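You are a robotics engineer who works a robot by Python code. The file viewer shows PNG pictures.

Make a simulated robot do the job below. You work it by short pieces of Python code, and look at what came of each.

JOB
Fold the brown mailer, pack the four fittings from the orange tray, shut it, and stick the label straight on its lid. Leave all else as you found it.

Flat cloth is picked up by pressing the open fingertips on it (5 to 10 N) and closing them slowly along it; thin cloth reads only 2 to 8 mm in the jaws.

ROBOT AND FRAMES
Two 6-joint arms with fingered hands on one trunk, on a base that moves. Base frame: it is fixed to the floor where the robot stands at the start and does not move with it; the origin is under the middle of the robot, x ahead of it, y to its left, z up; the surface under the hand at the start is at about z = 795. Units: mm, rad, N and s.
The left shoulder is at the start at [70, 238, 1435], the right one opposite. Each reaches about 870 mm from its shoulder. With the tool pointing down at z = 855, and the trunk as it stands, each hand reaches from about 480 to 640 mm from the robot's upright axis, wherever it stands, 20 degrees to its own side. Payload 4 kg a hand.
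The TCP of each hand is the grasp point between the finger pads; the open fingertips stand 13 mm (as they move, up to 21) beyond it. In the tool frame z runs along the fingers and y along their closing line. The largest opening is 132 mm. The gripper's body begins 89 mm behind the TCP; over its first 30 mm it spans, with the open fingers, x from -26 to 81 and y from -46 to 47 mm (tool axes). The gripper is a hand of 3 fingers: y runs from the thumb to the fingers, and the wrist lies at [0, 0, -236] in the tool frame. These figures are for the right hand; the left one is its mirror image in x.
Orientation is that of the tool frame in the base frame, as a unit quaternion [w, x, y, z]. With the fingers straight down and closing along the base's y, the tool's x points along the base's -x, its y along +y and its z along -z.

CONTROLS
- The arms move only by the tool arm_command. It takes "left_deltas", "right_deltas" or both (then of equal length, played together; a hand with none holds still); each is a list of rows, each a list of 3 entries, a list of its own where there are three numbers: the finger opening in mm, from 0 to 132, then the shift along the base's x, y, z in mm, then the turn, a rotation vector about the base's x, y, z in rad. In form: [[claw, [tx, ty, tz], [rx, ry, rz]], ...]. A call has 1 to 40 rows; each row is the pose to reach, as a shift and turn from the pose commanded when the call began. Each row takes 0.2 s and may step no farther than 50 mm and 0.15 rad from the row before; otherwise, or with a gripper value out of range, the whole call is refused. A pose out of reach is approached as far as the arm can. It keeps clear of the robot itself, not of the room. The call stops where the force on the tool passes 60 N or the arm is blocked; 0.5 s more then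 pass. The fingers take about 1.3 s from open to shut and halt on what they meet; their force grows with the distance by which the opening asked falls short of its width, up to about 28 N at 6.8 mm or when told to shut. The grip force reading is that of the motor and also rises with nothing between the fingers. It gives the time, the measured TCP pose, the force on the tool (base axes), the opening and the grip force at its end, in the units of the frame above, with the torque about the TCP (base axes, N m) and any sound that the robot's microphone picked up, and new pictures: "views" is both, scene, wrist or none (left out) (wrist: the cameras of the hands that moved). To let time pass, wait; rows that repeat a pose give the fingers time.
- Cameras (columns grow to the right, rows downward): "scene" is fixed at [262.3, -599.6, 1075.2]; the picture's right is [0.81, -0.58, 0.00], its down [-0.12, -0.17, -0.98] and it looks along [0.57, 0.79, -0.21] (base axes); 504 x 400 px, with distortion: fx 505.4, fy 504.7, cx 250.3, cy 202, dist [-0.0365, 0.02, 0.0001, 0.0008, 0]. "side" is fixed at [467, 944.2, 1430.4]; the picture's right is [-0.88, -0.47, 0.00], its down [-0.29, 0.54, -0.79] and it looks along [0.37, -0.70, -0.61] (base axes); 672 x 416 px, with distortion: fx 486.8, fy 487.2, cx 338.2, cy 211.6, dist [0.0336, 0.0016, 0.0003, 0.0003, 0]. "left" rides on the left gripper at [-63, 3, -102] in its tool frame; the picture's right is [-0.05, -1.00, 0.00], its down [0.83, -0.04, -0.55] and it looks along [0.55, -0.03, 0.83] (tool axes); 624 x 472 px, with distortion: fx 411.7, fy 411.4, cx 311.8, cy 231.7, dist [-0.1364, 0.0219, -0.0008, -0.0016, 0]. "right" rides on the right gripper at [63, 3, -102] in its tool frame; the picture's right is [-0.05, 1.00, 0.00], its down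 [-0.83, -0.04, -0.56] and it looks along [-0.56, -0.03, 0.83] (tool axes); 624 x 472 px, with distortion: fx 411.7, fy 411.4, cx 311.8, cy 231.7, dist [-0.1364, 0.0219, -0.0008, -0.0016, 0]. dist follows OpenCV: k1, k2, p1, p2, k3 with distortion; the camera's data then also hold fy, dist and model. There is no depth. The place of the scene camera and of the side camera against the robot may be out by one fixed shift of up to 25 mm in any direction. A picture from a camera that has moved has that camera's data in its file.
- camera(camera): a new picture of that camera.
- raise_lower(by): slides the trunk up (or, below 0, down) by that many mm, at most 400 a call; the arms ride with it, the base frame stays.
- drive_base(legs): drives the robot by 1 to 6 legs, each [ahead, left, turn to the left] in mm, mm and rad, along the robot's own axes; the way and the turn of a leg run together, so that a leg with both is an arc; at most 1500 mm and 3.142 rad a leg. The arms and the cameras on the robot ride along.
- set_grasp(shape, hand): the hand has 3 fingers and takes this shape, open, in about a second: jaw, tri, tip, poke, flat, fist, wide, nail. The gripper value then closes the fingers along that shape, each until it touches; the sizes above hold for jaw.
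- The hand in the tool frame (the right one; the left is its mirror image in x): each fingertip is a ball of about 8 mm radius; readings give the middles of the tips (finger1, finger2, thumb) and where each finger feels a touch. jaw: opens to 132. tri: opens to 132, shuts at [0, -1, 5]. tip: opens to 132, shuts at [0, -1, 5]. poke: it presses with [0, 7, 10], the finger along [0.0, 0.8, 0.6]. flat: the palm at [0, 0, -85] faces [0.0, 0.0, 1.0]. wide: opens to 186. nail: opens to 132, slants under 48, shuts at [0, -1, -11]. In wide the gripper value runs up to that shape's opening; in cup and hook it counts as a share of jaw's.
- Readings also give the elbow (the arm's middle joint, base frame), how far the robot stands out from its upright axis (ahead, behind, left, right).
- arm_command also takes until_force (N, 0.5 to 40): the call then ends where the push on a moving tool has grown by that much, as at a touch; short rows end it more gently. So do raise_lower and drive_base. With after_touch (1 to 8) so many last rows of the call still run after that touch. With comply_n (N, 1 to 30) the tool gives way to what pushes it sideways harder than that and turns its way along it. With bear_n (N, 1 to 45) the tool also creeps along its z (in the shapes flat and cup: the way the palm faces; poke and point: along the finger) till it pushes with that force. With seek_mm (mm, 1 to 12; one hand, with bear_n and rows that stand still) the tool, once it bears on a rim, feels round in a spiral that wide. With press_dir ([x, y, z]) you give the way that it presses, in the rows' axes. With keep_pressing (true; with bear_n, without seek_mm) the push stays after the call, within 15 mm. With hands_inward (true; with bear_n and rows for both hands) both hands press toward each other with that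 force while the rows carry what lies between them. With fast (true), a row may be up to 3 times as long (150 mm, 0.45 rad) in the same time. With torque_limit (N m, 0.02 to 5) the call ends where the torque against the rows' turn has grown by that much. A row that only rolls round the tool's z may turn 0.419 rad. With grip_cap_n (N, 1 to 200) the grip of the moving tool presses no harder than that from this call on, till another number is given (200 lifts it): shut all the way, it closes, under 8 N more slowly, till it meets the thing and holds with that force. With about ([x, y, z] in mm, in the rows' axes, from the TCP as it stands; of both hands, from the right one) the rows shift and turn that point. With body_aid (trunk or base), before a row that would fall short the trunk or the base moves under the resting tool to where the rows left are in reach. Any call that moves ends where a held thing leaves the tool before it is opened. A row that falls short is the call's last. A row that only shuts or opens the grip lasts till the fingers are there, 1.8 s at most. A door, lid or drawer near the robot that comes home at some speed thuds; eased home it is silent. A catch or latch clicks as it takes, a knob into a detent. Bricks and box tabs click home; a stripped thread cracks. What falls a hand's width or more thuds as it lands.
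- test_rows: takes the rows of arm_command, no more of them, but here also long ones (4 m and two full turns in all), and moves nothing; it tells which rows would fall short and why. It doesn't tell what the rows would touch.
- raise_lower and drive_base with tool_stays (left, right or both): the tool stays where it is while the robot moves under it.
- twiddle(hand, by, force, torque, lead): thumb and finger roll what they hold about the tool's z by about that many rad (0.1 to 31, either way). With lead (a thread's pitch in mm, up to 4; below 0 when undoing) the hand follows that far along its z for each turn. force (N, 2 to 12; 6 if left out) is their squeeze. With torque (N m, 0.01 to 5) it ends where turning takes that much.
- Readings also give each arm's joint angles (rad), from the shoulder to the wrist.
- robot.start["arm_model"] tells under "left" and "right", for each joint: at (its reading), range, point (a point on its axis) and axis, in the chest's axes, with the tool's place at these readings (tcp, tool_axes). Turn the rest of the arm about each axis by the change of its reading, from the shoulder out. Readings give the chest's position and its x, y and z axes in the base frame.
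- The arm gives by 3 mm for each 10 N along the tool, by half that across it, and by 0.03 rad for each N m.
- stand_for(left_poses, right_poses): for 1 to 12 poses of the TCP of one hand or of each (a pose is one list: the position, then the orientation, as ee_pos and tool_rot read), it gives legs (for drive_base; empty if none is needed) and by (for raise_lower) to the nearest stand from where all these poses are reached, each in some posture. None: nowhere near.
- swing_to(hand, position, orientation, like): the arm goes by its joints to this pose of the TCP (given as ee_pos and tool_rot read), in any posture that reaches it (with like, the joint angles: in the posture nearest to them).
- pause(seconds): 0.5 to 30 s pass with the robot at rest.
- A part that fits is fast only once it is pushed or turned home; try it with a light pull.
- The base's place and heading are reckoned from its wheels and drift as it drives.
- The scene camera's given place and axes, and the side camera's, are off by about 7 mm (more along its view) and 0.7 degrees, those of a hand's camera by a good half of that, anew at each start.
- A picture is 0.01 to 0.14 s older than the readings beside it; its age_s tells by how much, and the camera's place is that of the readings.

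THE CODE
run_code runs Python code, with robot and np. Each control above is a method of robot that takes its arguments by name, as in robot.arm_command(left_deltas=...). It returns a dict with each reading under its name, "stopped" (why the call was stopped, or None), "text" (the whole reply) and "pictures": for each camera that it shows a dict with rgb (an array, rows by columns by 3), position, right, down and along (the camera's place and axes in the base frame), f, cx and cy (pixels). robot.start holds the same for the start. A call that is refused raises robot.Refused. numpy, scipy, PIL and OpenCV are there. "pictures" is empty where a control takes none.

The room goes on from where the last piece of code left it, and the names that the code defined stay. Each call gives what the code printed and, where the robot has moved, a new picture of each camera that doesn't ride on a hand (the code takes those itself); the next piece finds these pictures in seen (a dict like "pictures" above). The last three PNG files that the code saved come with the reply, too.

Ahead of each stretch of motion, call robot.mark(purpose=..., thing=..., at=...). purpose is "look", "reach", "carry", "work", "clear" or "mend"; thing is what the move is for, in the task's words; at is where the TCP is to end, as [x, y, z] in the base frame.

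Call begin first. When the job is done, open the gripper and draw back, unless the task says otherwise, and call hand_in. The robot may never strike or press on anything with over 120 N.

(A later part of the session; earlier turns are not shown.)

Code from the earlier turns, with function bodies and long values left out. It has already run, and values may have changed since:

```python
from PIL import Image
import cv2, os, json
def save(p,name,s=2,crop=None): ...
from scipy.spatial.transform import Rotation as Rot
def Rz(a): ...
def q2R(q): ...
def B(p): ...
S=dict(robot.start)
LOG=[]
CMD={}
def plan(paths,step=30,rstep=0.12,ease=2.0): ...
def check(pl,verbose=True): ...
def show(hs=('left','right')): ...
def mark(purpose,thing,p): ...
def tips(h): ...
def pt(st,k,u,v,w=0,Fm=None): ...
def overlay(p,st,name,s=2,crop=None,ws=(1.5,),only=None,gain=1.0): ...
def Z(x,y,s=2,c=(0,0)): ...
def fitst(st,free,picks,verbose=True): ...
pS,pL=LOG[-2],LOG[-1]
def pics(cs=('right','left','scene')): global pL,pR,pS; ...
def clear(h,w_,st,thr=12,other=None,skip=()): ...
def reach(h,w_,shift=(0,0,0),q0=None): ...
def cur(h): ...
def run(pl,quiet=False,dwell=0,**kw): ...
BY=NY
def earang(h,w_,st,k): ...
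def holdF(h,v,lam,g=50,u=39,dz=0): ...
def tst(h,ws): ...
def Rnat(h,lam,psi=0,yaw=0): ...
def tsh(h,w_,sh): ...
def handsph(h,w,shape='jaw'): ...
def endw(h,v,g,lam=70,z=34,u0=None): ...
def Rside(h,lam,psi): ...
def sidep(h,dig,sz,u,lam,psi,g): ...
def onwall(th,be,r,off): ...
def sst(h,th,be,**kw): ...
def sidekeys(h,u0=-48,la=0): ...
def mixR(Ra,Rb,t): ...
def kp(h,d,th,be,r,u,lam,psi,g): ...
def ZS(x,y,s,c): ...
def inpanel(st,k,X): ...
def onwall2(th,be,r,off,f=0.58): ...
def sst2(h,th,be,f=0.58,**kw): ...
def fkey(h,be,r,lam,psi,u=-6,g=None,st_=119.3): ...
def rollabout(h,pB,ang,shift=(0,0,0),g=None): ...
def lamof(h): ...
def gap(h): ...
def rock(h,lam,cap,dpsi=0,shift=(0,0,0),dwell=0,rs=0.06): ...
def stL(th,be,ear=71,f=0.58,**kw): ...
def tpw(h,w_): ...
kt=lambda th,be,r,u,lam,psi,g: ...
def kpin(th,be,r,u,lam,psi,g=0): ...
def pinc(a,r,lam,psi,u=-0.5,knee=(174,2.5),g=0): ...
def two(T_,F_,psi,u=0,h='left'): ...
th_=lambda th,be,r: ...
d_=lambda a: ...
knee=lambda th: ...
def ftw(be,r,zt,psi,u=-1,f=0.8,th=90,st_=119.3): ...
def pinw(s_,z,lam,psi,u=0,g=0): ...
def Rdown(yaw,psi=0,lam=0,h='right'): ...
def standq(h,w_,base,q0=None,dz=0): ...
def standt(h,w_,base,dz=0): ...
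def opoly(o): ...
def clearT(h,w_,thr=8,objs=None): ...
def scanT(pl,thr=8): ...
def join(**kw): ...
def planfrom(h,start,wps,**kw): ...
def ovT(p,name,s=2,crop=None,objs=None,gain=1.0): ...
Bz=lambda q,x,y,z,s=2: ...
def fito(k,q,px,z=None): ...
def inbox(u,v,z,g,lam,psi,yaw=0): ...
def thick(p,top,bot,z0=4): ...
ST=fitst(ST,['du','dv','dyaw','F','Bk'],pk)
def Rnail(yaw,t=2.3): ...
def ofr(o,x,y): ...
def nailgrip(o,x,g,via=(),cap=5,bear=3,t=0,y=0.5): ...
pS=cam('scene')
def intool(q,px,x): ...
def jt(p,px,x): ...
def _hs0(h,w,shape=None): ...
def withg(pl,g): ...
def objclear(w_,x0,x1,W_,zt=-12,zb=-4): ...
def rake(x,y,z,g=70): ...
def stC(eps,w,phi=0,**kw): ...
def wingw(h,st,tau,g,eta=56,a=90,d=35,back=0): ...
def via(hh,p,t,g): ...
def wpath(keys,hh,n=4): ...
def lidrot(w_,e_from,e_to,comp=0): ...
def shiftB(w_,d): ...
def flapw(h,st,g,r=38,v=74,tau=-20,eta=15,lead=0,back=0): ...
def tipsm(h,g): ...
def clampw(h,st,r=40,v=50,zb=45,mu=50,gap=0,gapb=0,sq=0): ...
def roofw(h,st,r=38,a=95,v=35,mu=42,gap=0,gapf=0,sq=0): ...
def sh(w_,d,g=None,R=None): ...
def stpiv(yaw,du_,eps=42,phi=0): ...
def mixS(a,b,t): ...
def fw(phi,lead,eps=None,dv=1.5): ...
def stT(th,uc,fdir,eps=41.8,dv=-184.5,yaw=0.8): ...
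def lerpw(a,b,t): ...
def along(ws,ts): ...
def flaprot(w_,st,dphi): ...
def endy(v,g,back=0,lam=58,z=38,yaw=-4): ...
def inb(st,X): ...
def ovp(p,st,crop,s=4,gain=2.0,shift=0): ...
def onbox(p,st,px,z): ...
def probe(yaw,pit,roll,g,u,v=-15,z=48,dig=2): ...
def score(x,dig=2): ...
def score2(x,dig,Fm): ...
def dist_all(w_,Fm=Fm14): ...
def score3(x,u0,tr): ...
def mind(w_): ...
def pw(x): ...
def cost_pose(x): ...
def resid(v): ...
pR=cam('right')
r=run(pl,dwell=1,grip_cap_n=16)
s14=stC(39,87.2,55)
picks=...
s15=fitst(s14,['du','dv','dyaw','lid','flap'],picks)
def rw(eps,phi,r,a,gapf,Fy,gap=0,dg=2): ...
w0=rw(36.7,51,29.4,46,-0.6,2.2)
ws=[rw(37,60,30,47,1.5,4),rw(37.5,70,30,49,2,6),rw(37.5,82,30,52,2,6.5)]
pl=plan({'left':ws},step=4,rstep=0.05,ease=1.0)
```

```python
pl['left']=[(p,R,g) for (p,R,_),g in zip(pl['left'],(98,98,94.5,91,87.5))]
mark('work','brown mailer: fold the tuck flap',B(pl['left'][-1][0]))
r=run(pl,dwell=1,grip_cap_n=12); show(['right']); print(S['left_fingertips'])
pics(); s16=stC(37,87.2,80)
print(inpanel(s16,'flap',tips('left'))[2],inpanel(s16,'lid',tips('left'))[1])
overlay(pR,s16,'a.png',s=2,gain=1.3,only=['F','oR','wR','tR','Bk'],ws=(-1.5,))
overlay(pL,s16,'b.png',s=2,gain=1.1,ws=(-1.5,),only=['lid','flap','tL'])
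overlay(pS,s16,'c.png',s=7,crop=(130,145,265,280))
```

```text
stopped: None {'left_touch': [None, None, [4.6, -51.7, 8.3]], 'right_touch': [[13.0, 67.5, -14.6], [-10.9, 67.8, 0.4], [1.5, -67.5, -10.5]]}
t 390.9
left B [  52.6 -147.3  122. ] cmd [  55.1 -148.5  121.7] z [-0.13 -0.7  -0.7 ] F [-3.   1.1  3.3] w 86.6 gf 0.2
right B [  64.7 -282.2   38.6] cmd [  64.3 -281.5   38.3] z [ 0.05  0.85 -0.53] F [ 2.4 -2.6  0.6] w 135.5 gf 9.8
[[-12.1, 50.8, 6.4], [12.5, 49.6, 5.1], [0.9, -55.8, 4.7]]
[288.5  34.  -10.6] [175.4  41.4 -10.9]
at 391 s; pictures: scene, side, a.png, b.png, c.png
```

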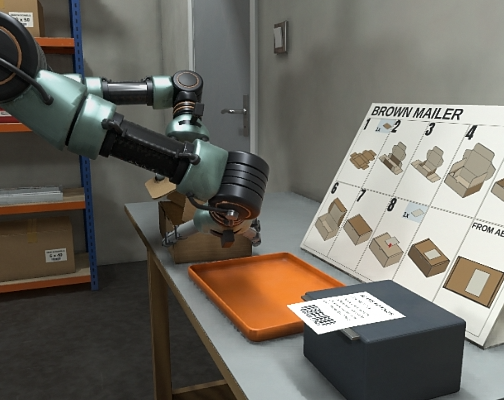

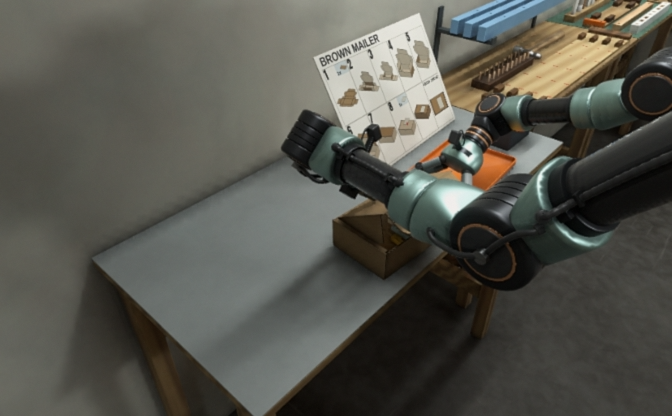

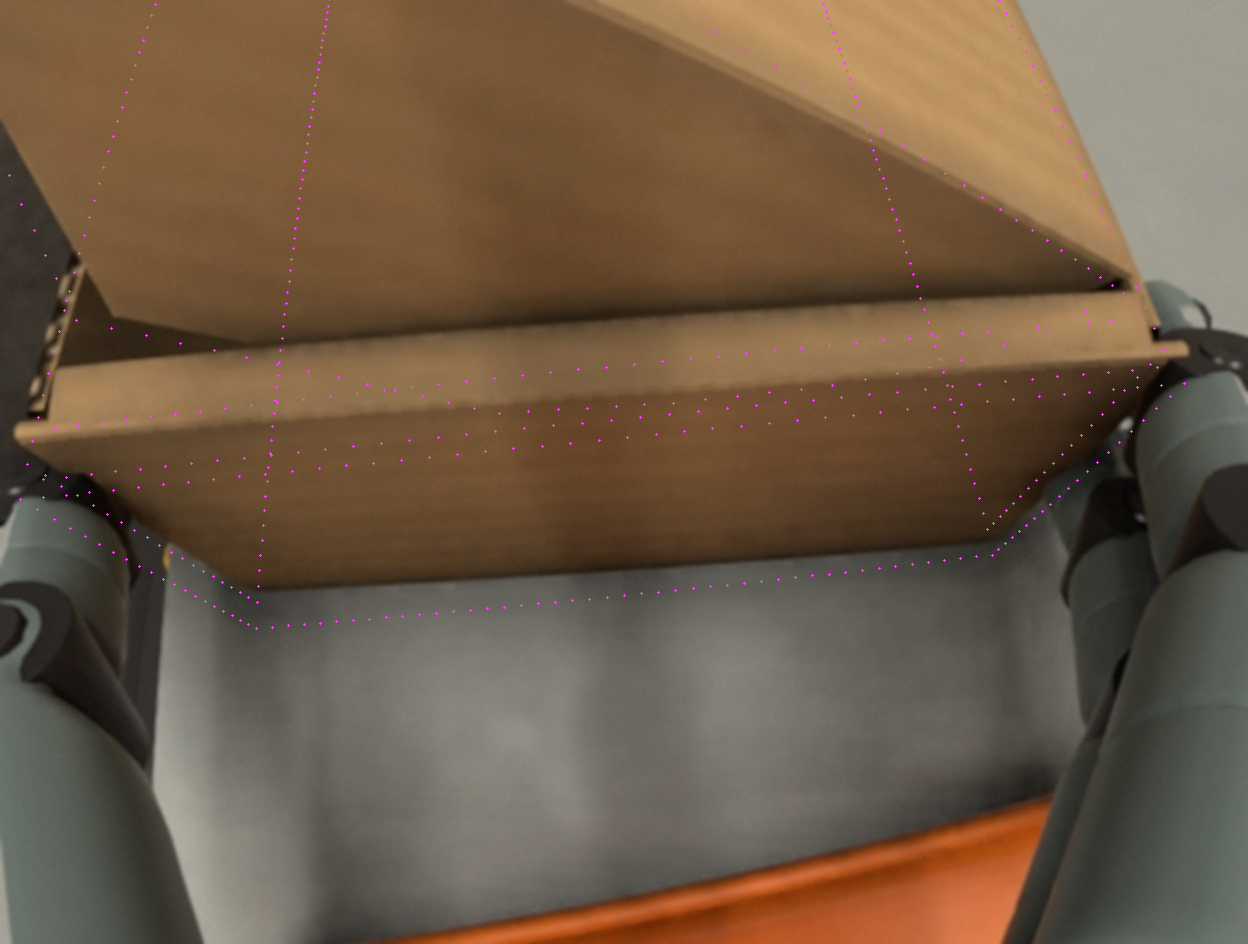

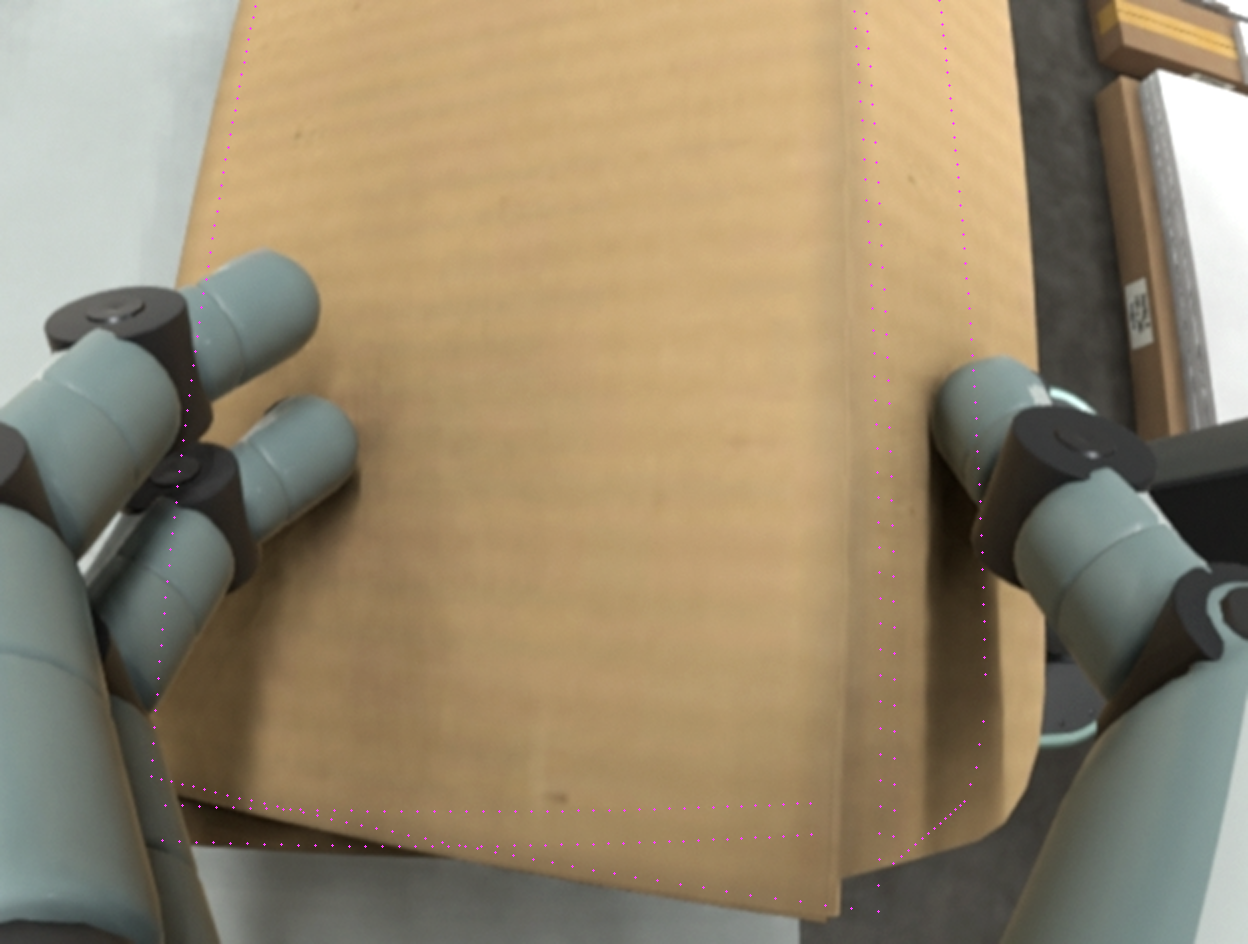

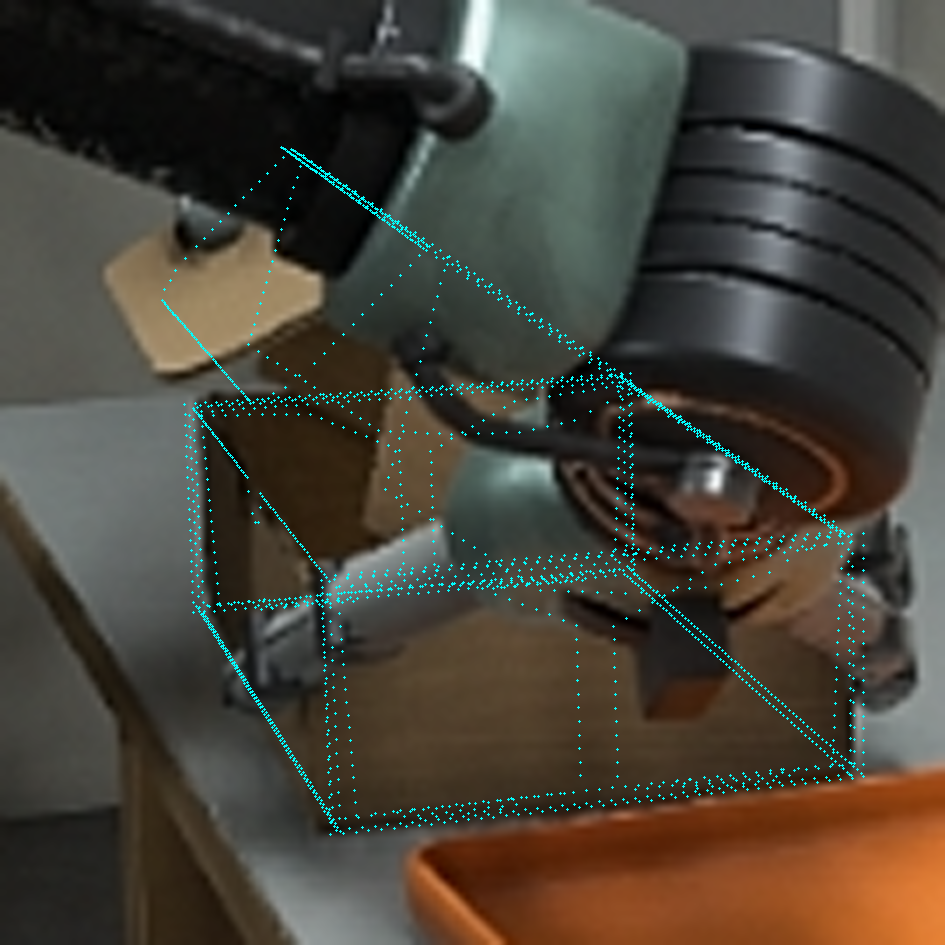

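```python
picks=[(pR,'wR',(232.8,-150.8,-1.5),Z(113,316)),(pR,'wR',((140,-96.5,-1.5),(250,-96.5,-1.5)),Z(585,8)),(pL,'lid',(258,97.5,-1.5),Z(835,918)),
(pL,'flap',((314.5,-73,-1.5),(314.5,73,-1.5)),Z(1010,20)),(pL,'flap',((314.5,-73,-1.5),(314.5,73,-1.5)),Z(1037,330)),(pL,'lid',((128.8,-97.5,-1.5),(128.8,97.5,-1.5)),Z(236,20)),(pL,'lid',((128.8,-97.5,-1.5),(128.8,97.5,-1.5)),Z(178,280)),
(pR,'oR',(67.7,-109,-1.5),Z(992,540)),(pR,'oR',(-67.7,-109,-1.5),Z(258,590)),(pR,'oR',(-67.7,-172.2,-1.5),Z(14,440)),(pL,'tL',((-60,172.2,-1.5),(60,172.2,-1.5)),Z(250,849))]
s16=fitst(stC(33,87.2,60),['du','dv','dyaw','lid','flap'],picks); print(89.5-s16['lid'])
print(inpanel(s16,'flap',tips('left'))[2],inpanel(s16,'lid',tips('left'))[1],tips('left')[2])
s_=[p for p in LOG if p['name']=='left'][-2]['S']; print(B(np.array(s_['left_ee_pos'])+q2R(s_['left_tool_rot'])@s_['left_fingertips'][2]))
for hh in('left','right'): print(hh,(Rz(BY).T@S[hh+'_moment']).round(3))
overlay(pL,s16,'b.png',s=2,gain=1.1,ws=(-1.5,),only=['lid','flap','tL'])
overlay(pS,s16,'c.png',s=7,crop=(130,145,265,280))
save(np.clip(np.asarray(pL['rgb'])*1.1,0,255),'a.png',s=6,crop=(400,130,580,330))
```

```text
{'du': 67.2, 'dv': -179.4, 'dyaw': -1.8, 'lid': 56.4, 'flap': 59.9} res [ 1.7  0.2 -0.2 -0.4 10.3  0.4 -0.3  5.3  5.  -3.9  3.8 -2.3  1.4  4.8
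  4.   3.2]
33.064554548017306
[286.3  27.2  -7.8] [178.5  38.5 -11.6] [  -3.  -150.   128.5]
[  -4.68396872 -151.80857519  143.77313193]
left [ 0.014  0.129 -0.09 ]
right [ 0.04 -0.03 -0.15]
at 391 s; pictures: b.png, c.png, a.png
```

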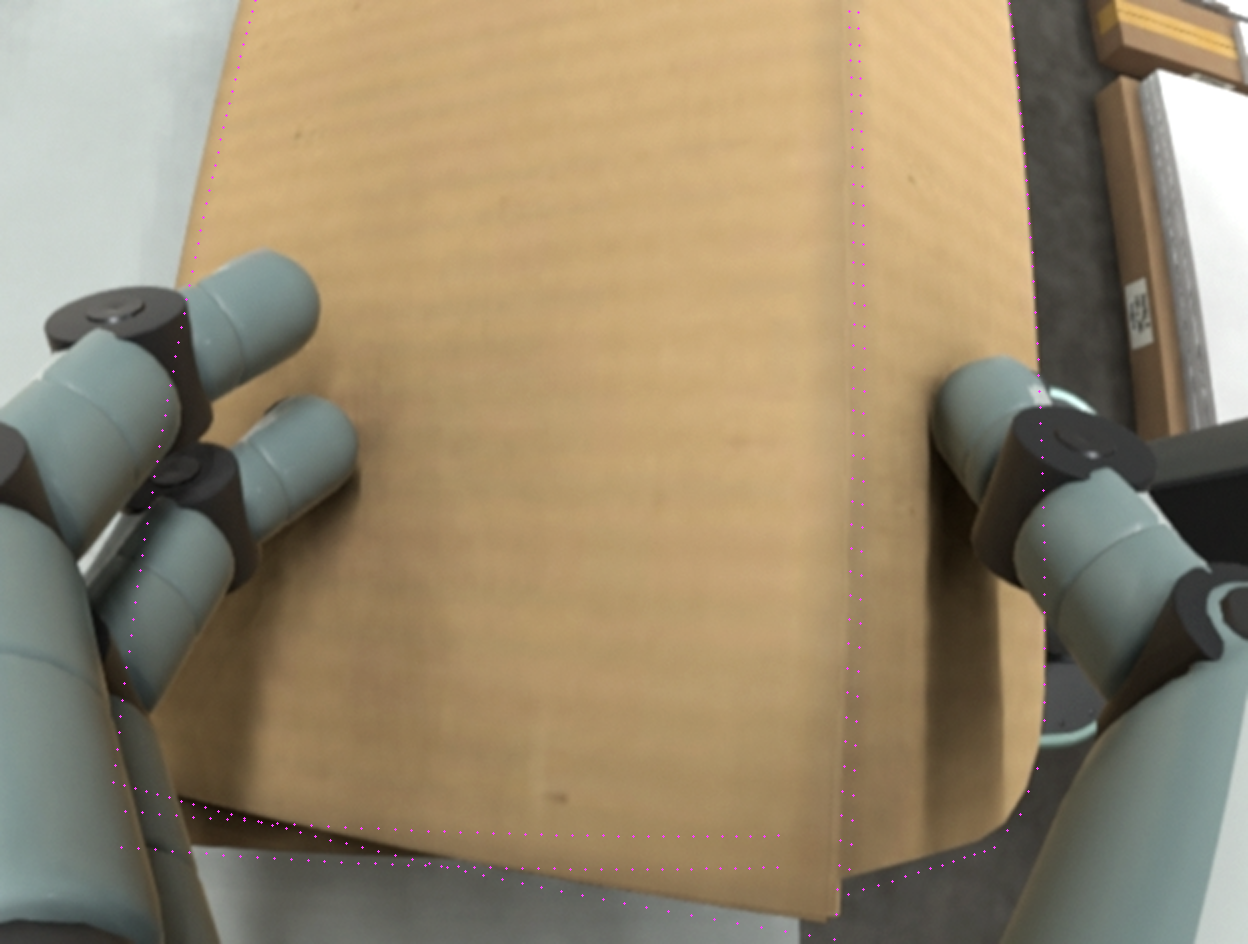

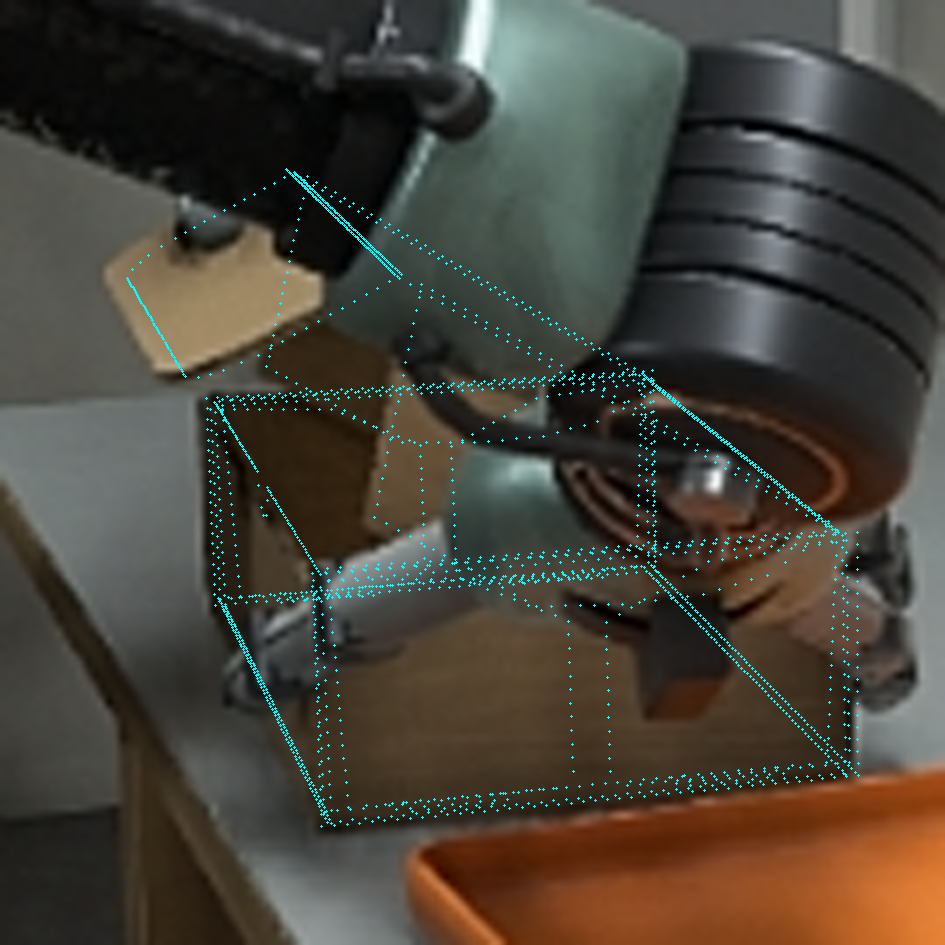

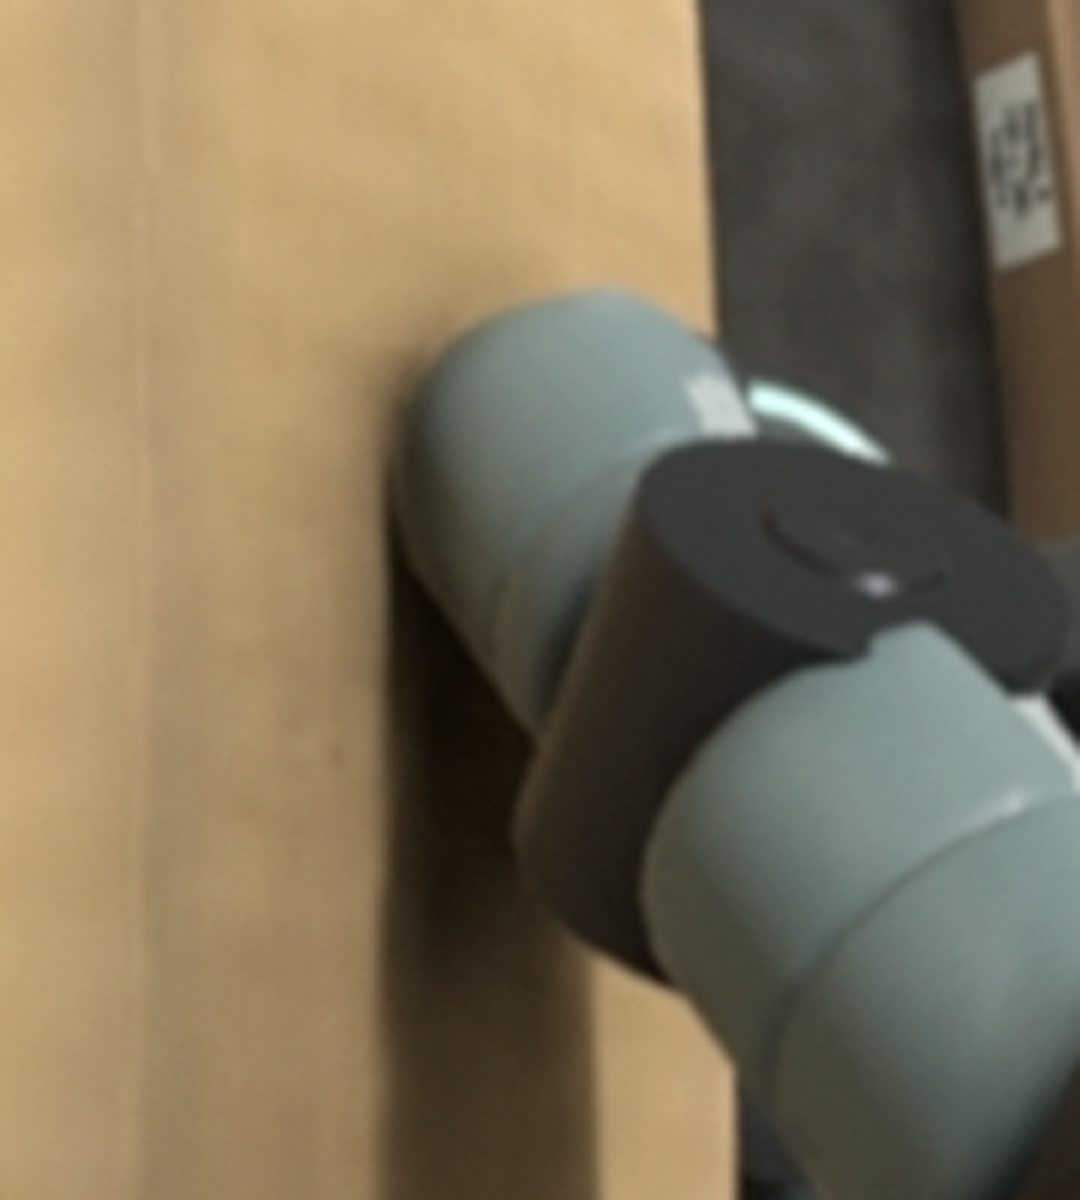

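```python
ST.update(du=67.2,dv=-180.5,dyaw=-1.8)
def rw(eps,phi,r,a,gapf,Fy,gap=-2.0,dg=0,v=28.5):
    w_=roofw('left',stC(eps,87.2,phi),r=r,a=a,v=v,mu=44,gap=gap,gapf=gapf); return (w_[0]+w_[1][:,1]*0.8*Fy,w_[1],w_[2]+dg)
w0=rw(33,60,28.3,50.5,2.1,3.4,gap=-2.7); print(B(w0[0]),w0[2],B(CMD['left'][0]),np.degrees(np.linalg.norm(Rot.from_matrix(w0[1]@CMD['left'][1].T).as_rotvec())))
ws=[rw(33.5,62,28.3,50,-2.0,3,gap=-2.7),rw(34,72,28.5,50,-3,3,gap=-2.7),rw(34,84,28.7,50,-3,3,gap=-2.7)]
for w_ in ws: print(B(w_[0]).round(1),round(w_[2],1),(Rz(BY).T@w_[1])[:,2].round(2))
pl=plan({'left':ws},step=3.5,rstep=0.04,ease=1.0); check(pl); print([round(w_[2],1) for w_ in pl['left']])
```

```text
[  52.96062096 -148.51518381  120.43734695] 90.71637625868308 [  52.97498599 -147.71997807  121.22351048] 1.973473771930085
[  52.4 -148.5  118.8] 89.3 [-0.19 -0.69 -0.7 ]
[  53.2 -148.5  116.7] 86.5 [-0.17 -0.69 -0.7 ]
[  54.5 -148.6  114. ] 82.6 [-0.14 -0.69 -0.71]
left rows 5 min margin 0.29 at 1, err 0.0, max dq 0.06 q [ 0.54 -0.06  0.    1.02  0.73 -1.68  0.1 ]
[np.float64(88.0), np.float64(89.1), np.float64(86.5), np.float64(83.9), np.float64(82.6)]
at 391 s; pictures: none, as the robot has not moved
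```

```python
pl['left']=[(p,R,g) for (p,R,_),g in zip(pl['left'],(87.5,87.5,84.3,81.1,77.9))]
mark('work','brown mailer: fold the tuck flap',B(pl['left'][-1][0]))
r=run(pl,dwell=2); show(['right']); print(S['left_fingertips'],tips('left'))
for hh in('left','right'): print(hh,(Rz(BY).T@S[hh+'_moment']).round(3))
pics(); s17=stC(34,87.2,82)
print(inpanel(s17,'flap',tips('left'))[2],inpanel(s17,'lid',tips('left'))[1])
overlay(pR,s17,'a.png',s=2,gain=1.3,only=['F','oR','wR','tR','Bk'],ws=(-1.5,))
overlay(pL,s17,'b.png',s=2,gain=1.1,ws=(-1.5,),only=['lid','flap','tL'])
overlay(pS,s17,'c.png',s=7,crop=(130,145,265,280))
```

```text
stopped: stopped in row 7 (left hand): the held thing left the tool; the commanded pose is now the measured one {'left_mean force': [-4.45, 2.52, 3.57], 'left_touch': [None, [16.1, 49.2, 13.9], [4.2, -49.0, 7.6]], 'right_mean force': [2.74, -3.33, 0.68], 'right_touch': [[11.8, 67.0, -12.9], [-10.7, 66.7, 1.6], [0.9, -68.6, -9.0]], 'stopped in row 7 (left hand)': 'the held thing left the tool; the commanded pose is now the measured one'}
t 392.9
left B [  51.9 -148.7  115.9] cmd [  54.5 -148.6  114. ] z [-0.14 -0.69 -0.71] F [-3.3  0.6  3.6] w 80.9 gf 4.9
right B [  66.1 -283.5   38. ] cmd [  65.9 -283.    37.6] z [ 0.06  0.85 -0.53] F [ 1.7 -1.7  1.3] w 131.3 gf 15.7
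[[-11.3, 47.9, 6.0], [11.7, 47.4, 4.9], [-0.5, -53.9, 3.6]] [[  99.3 -162.6  111.5]
 [  96.9 -145.2   96.6]
 [  -1.7 -149.8  122.5]]
left [-0.013  0.08  -0.06 ]
right [ 0.02  -0.067 -0.16 ]
[287.3  28.5 -12.2] [178.1  36.2  -6.3]
at 393 s; pictures: scene, side, a.png, b.png, c.png
```

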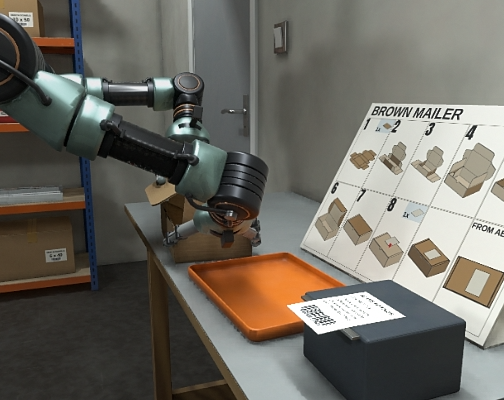

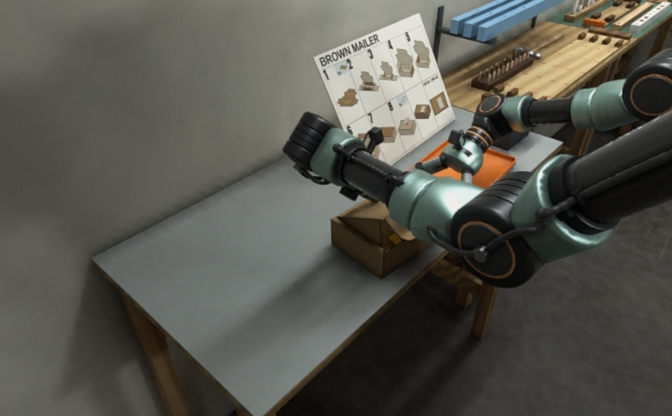

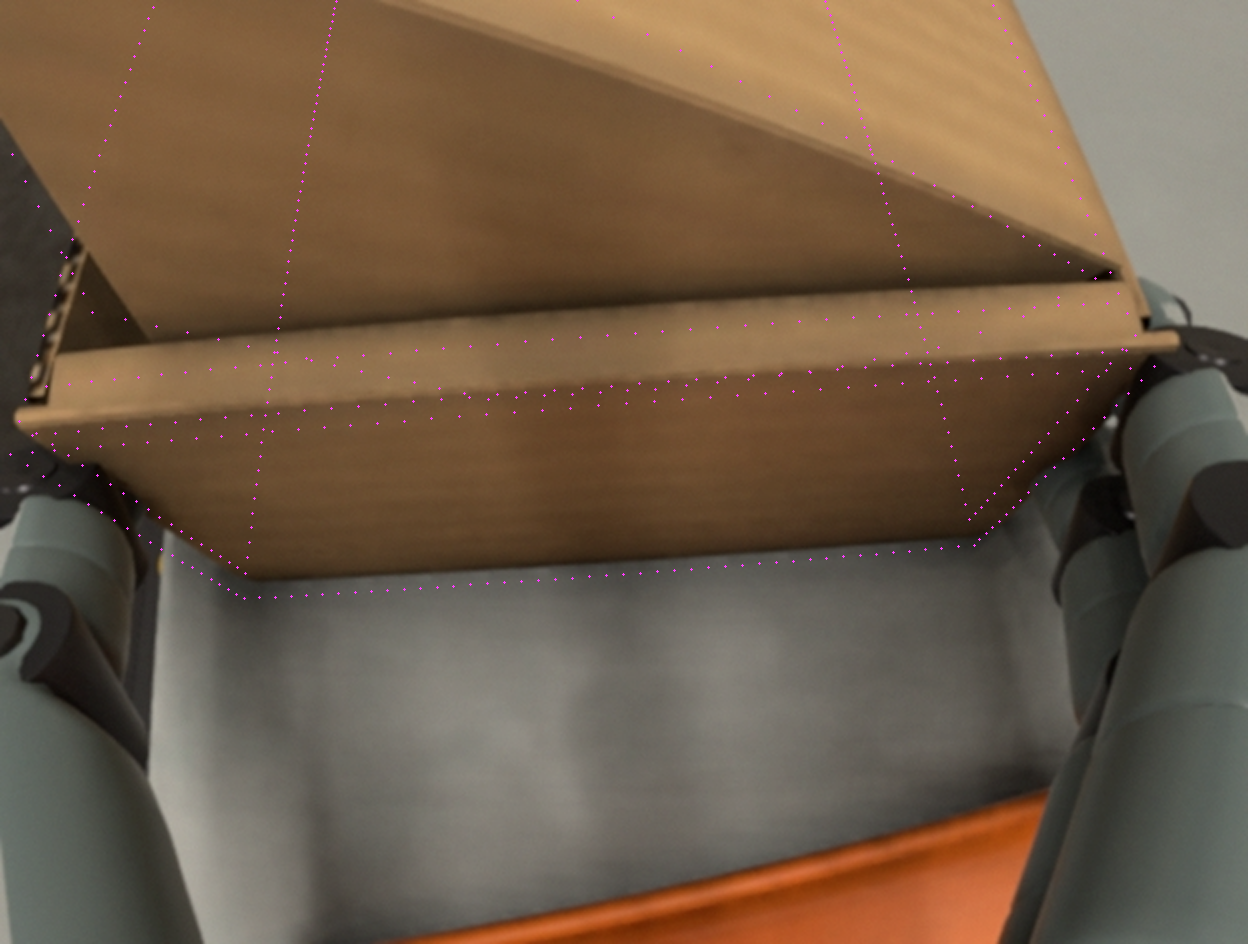

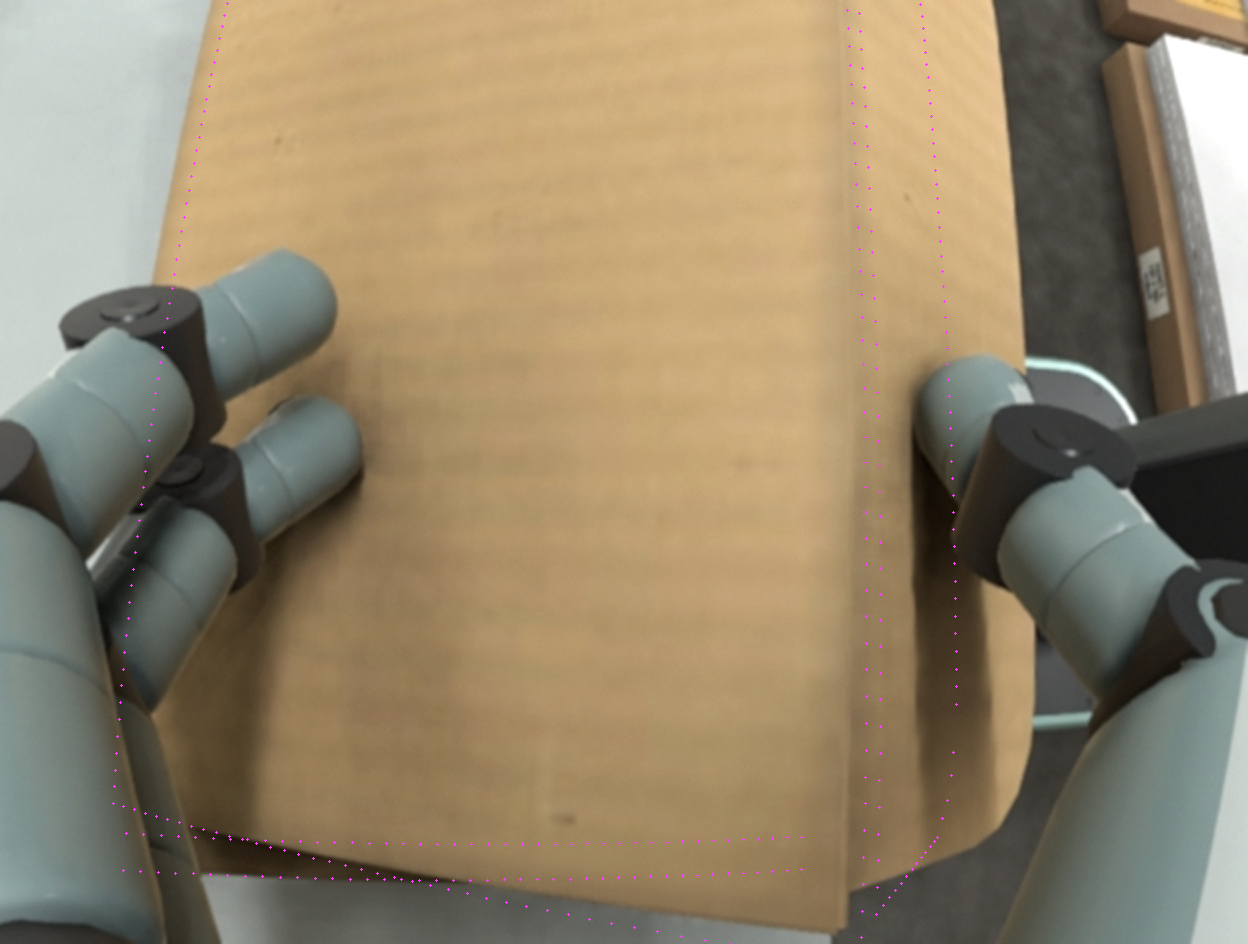

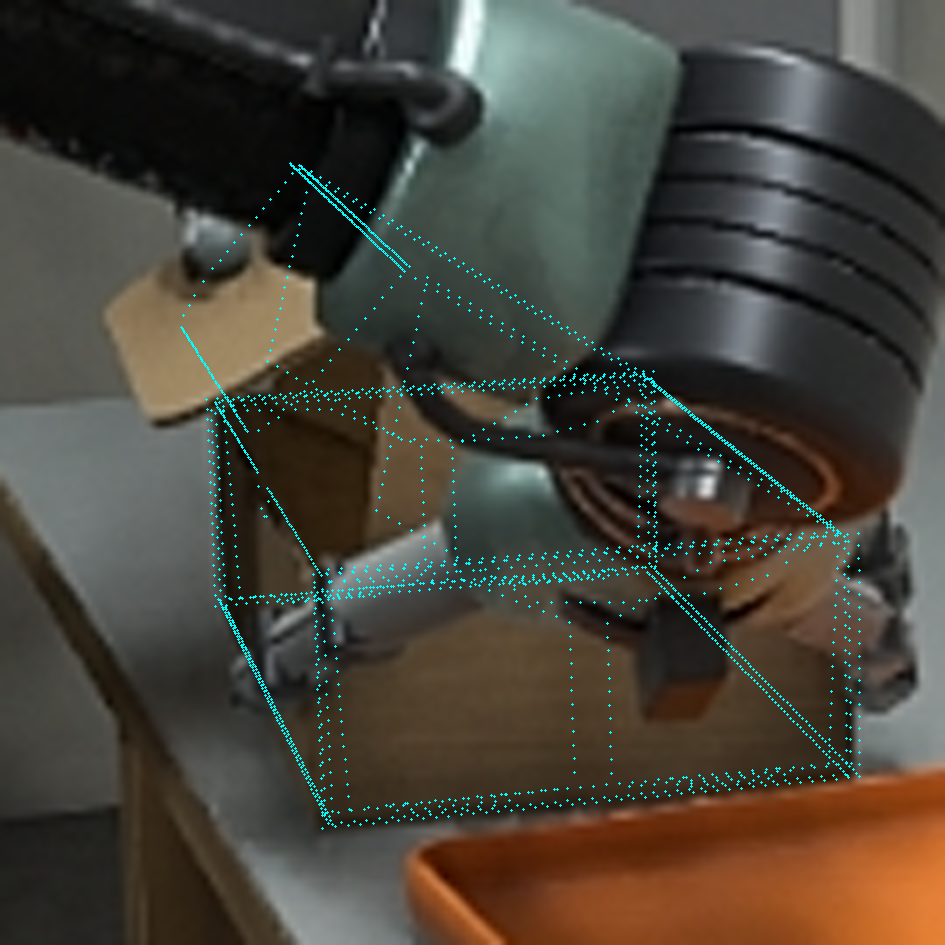

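```python
picks=[(pR,'wR',((232.8,-150.8,-1.5),(252,-96.5,-1.5)),Z(10,135)),(pR,'wR',((232.8,-150.8,-1.5),(252,-96.5,-1.5)),Z(145,337)),(pR,'wR',((140,-96.5,-1.5),(250,-96.5,-1.5)),Z(395,6)),(pL,'lid',(258,97.5,-1.5),Z(845,930)),
(pL,'flap',((314.5,-73,-1.5),(314.5,73,-1.5)),Z(996,20)),(pL,'flap',((314.5,-73,-1.5),(314.5,73,-1.5)),Z(1025,330)),(pL,'lid',((128.8,-97.5,-1.5),(128.8,97.5,-1.5)),Z(210,20)),(pL,'lid',((128.8,-97.5,-1.5),(128.8,97.5,-1.5)),Z(154,280)),
(pR,'oR',(67.7,-109,-1.5),Z(980,535)),(pR,'oR',(-67.7,-109,-1.5),Z(250,579)),(pR,'oR',(-67.7,-172.2,-1.5),Z(15,424)),(pL,'tL',((-60,172.2,-1.5),(60,172.2,-1.5)),Z(250,875)),
(pS,'flap',(314.5,73,0),ZS(105+20,318,7,(130,145))),(pS,'flap',(314.5,-73,0),ZS(152+25,420,7,(130,145)))]
s17=fitst(stC(29,87.2,63),['du','dv','dyaw','lid','flap'],picks); print(89.5-s17['lid'])
print(inpanel(s17,'flap',tips('left'))[2],inpanel(s17,'lid',tips('left'))[1],inb(s17,tips('left')[2]))
print(pt(s17,'flap',314.5,0,0)-[s17['du'],s17['dv'],0])
ims=[cv2.resize(np.asarray(p['rgb']).astype(np.uint8)[140:400,400:560],None,fx=3,fy=3,interpolation=cv2.INTER_CUBIC) for p in [p for p in LOG if p['name']=='left'][-3:]]
Image.fromarray(np.hstack(ims)).save('a.png')
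```

```text
{'du': 69.4, 'dv': -179.0, 'dyaw': -2.5, 'lid': 61.2, 'flap': 57.9} res [-3.5 -0.1  0.7 -0.3  7.  -0.1 -0.2  2.6  3.4 -1.5  2.7 -0.3  3.3  2.8
  5.8  3.  -0.5 -0.6 -0.8 -0.3]
28.25781028544864
[280.5  26.1 -10. ] [179.5  34.9 -10. ] [-72.3  26.1 121. ]
[-96.88017502   4.19543187  97.05498597]
at 393 s; pictures: a.png
```

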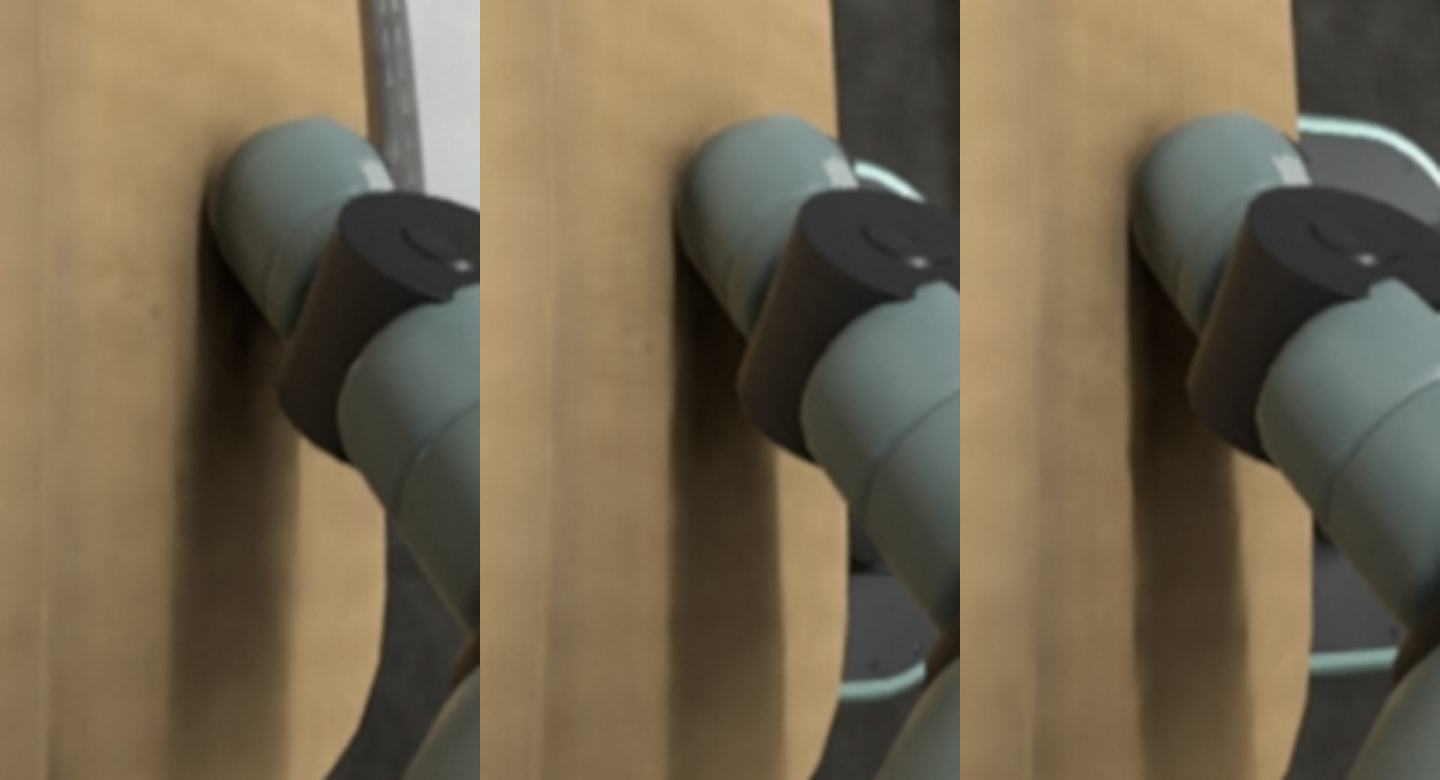

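```python
ST.update(du=69.0,dv=-180.0,dyaw=-2.4)
MU,VT=58,-12
def rw(eps,phi,r,a,gapf,Fy,gap=-1.0,v=VT,mu=MU,lead=0.0):
    st=stC(eps,87.2,phi); w_=roofw('left',st,r=r,a=a,v=v,mu=mu,gap=gap,gapf=gapf); y=w_[1][:,1]; d=Fy/0.7
    return (w_[0]+y*(d/2+lead),w_[1],w_[2]-d)
A=[rw(28.8,54,24,51,-0.5,2.5,v=25,mu=45),rw(30.5,43,29,55,0,0.6,v=20,mu=47),rw(34,37,38,62,0,0,gap=1.5,v=5,mu=53),rw(37.5,37,47,68,0,0,gap=1)]
Bp=[(37,50,46,70,4,1.3),(35.5,65,44.5,72,4,3.3),(34,80,43,74,4,4.4),(32,95,41.5,76,3,4.5),(29,106,40.5,78,0,4.5),(20,103,39,78,-1,3.5)]
q=None
for w_,st in [(w_,stC(*e)) for w_,e in zip(A,[(28.8,87.2,54),(30.5,87.2,43),(34,87.2,37),(37.5,87.2,37)])]+[(rw(*k),stC(k[0],87.2,k[1])) for k in Bp]:
    q_,e,m=reach('left',w_,q0=q); q=q_
    print(B(w_[0]).round(1),round(w_[2],1),q_,e,{k:v for k,v in clear('left',w_,st,7,cur('right')).items()},tst('left',[w_])[:40])
print(B(CMD['left'][0]),CMD['left'][2])
```

```text
[  50.8 -151.1  116.5] 84.5 [0.56, -0.06, 0.0, 0.98, 0.75, -1.7, 0.12] 0 {'lid': (-1, 'f2_0tip'), 'flap': (-3, 'th_0tip')} ok
[  47.1 -155.9  122.5] 89.0 [0.57, -0.06, 0.0, 0.97, 0.78, -1.72, 0.14] 0 {'lid': (0, 'f2_0tip'), 'flap': (-1, 'th_0tip')} ok
[  42.8 -170.4  132.5] 92.9 [0.57, -0.05, 0.0, 0.92, 0.89, -1.71, 0.17] 0 {'lid': (0, 'f2_0tip'), 'flap': (2, 'th_0tip')} ok
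[  39.5 -187.1  139.5] 95.7 [0.55, -0.06, 0.0, 0.93, 0.97, -1.69, 0.18] 0 {'lid': (0, 'f2_0tip'), 'flap': (1, 'th_0tip')} ok
[  39.6 -187.1  134.3] 90.6 [0.47, -0.06, 0.0, 1.05, 0.96, -1.63, 0.08] 0 {'lid': (4, 'f2_0tip'), 'flap': (-1, 'th_0tip')} ok
[  39.8 -187.1  126.6] 81.4 [0.41, -0.06, 0.0, 1.13, 0.95, -1.57, -0.02] 0 {'lid': (4, 'f2_0tip'), 'flap': (-3, 'th_0tip')} ok
[  40.8 -187.1  119.9] 72.1 [0.35, -0.07, 0.0, 1.18, 0.96, -1.51, -0.14] 0 {'lid': (4, 'f2_0tip'), 'flap': (-5, 'th_0tip')} ok
[  41.7 -187.2  113.1] 62.4 [0.3, -0.07, 0.0, 1.22, 0.97, -1.43, -0.26] 0 {'lid': (3, 'f2_0tip'), 'flap': (-6, 'th_0tip')} ok
[  40.9 -187.1  105.7] 52.7 [0.26, -0.07, 0.0, 1.25, 0.99, -1.37, -0.37] 0 {'lid': (0, 'f2_0tip'), 'flap': (-6, 'th_0tip'), 'wL': (7, 'block')} ok
[  34.  -186.9   90.9] 54.3 [0.2, -0.06, 0.0, 1.26, 1.03, -1.29, -0.52] 0 {'F': (0, 'th_0tip'), 'lid': (-1, 'f2_0tip'), 'flap': (-5, 'th_0tip')} ok
[  52.30421317 -149.08742285  115.09430951] 77.9
at 393 s; pictures: scene, side
```

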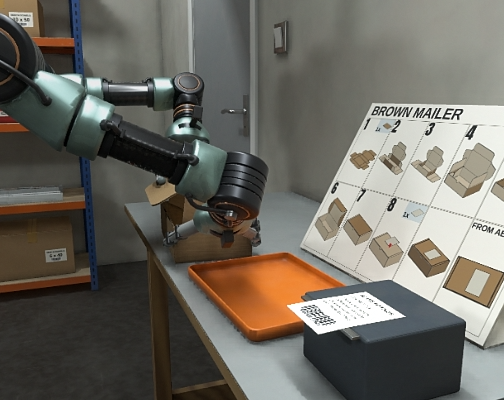

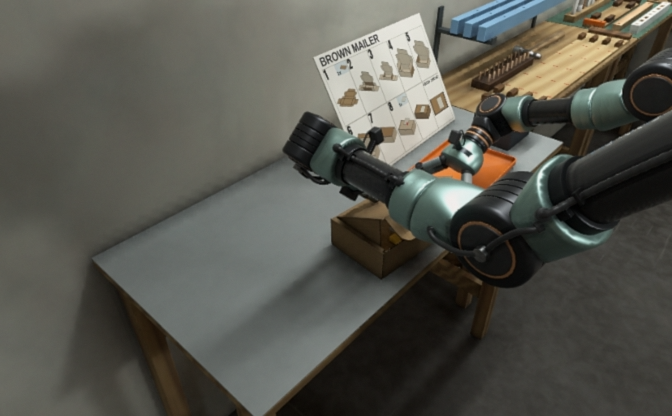

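```python
MU,VT=55,-7
def rw(eps,phi,r,a,gapf,Fy,gap=-1.0,v=None,mu=None,lead=0.0):
    st=stC(eps,87.2,phi); w_=roofw('left',st,r=r,a=a,v=VT if v is None else v,mu=MU if mu is None else mu,gap=gap,gapf=gapf); y=w_[1][:,1]; d=Fy/0.7
    return (w_[0]+y*(d/2+lead),w_[1],w_[2]-d)
A=[rw(28.8,54,24,51,-0.5,2.5,v=25,mu=45),rw(30.5,43,29,55,0,0.6,v=21,mu=46.5),rw(34,37,38,62,0,0,gap=1.5,v=8,mu=51),rw(37.5,37,47,68,0,0,gap=1)]
pl=plan({'left':A},step=6,rstep=0.06,ease=1.2); print([round(w_[2],1) for w_ in pl['left']])
n=len(pl['left']); gs=np.interp(np.arange(n),[0,n-1],[0,1])
pl['left']=[(p,R,[84.5,89,92.5,96][min(3,int(i*4/(n-1.5)))]) for i,(p,R,g) in enumerate(pl['left'])]; print([w_[2] for w_ in pl['left']])
mark('mend','brown mailer: new thumb place on the tuck flap',B(pl['left'][-1][0]))
r=run(pl,dwell=1); show(['right']); print(S['left_fingertips'],tips('left'))
for hh in('left','right'): print(hh,(Rz(BY).T@S[hh+'_moment']).round(3))
pics(); s18=stC(37.5,87.2,38)
print(inpanel(s18,'flap',tips('left'))[2],inpanel(s18,'lid',tips('left'))[1])
overlay(pR,s18,'a.png',s=2,gain=1.3,only=['F','oR','wR','tR','Bk'],ws=(-1.5,))
overlay(pL,s18,'b.png',s=2,gain=1.1,ws=(-1.5,),only=['lid','flap','tL'])
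overlay(pS,s18,'c.png',s=7,crop=(130,145,265,280))
```

```text
[np.float64(81.6), np.float64(86.7), np.float64(89.4), np.float64(90.7), np.float64(92.1), np.float64(93.3), np.float64(94.3), np.float64(95.2), np.float64(95.6)]
[84.5, 84.5, 89, 89, 92.5, 92.5, 96, 96, 96]
stopped: None {'right_touch': [[11.7, 66.4, -11.9], [-10.7, 66.9, 1.3], [1.4, -68.4, -9.1]]}
t 395.1
left B [  41.9 -182.1  140.4] cmd [  39.6 -182.2  139.6] z [-0.2  -0.81 -0.55] F [0.5 1.4 0.3] w 95.0 gf 0.1
right B [  66.  -283.2   37.9] cmd [  66.  -282.7   37.3] z [ 0.06  0.85 -0.53] F [ 0.  -1.1  2.6] w 129.7 gf 15.2
[[-11.8, 55.7, 6.2], [11.5, 56.7, 4.5], [-0.4, -57.1, 4.7]] [[  96.4 -196.   129.6]
 [  92.5 -181.   112.1]
 [ -13.5 -184.1  155.1]]
left [-0.003  0.01  -0.01 ]
right [ 0.046 -0.049 -0.02 ]
[303.6  -7.6 -13. ] [191.9  -0.  -12.5]
at 395 s; pictures: scene, side, a.png, b.png, c.png
```

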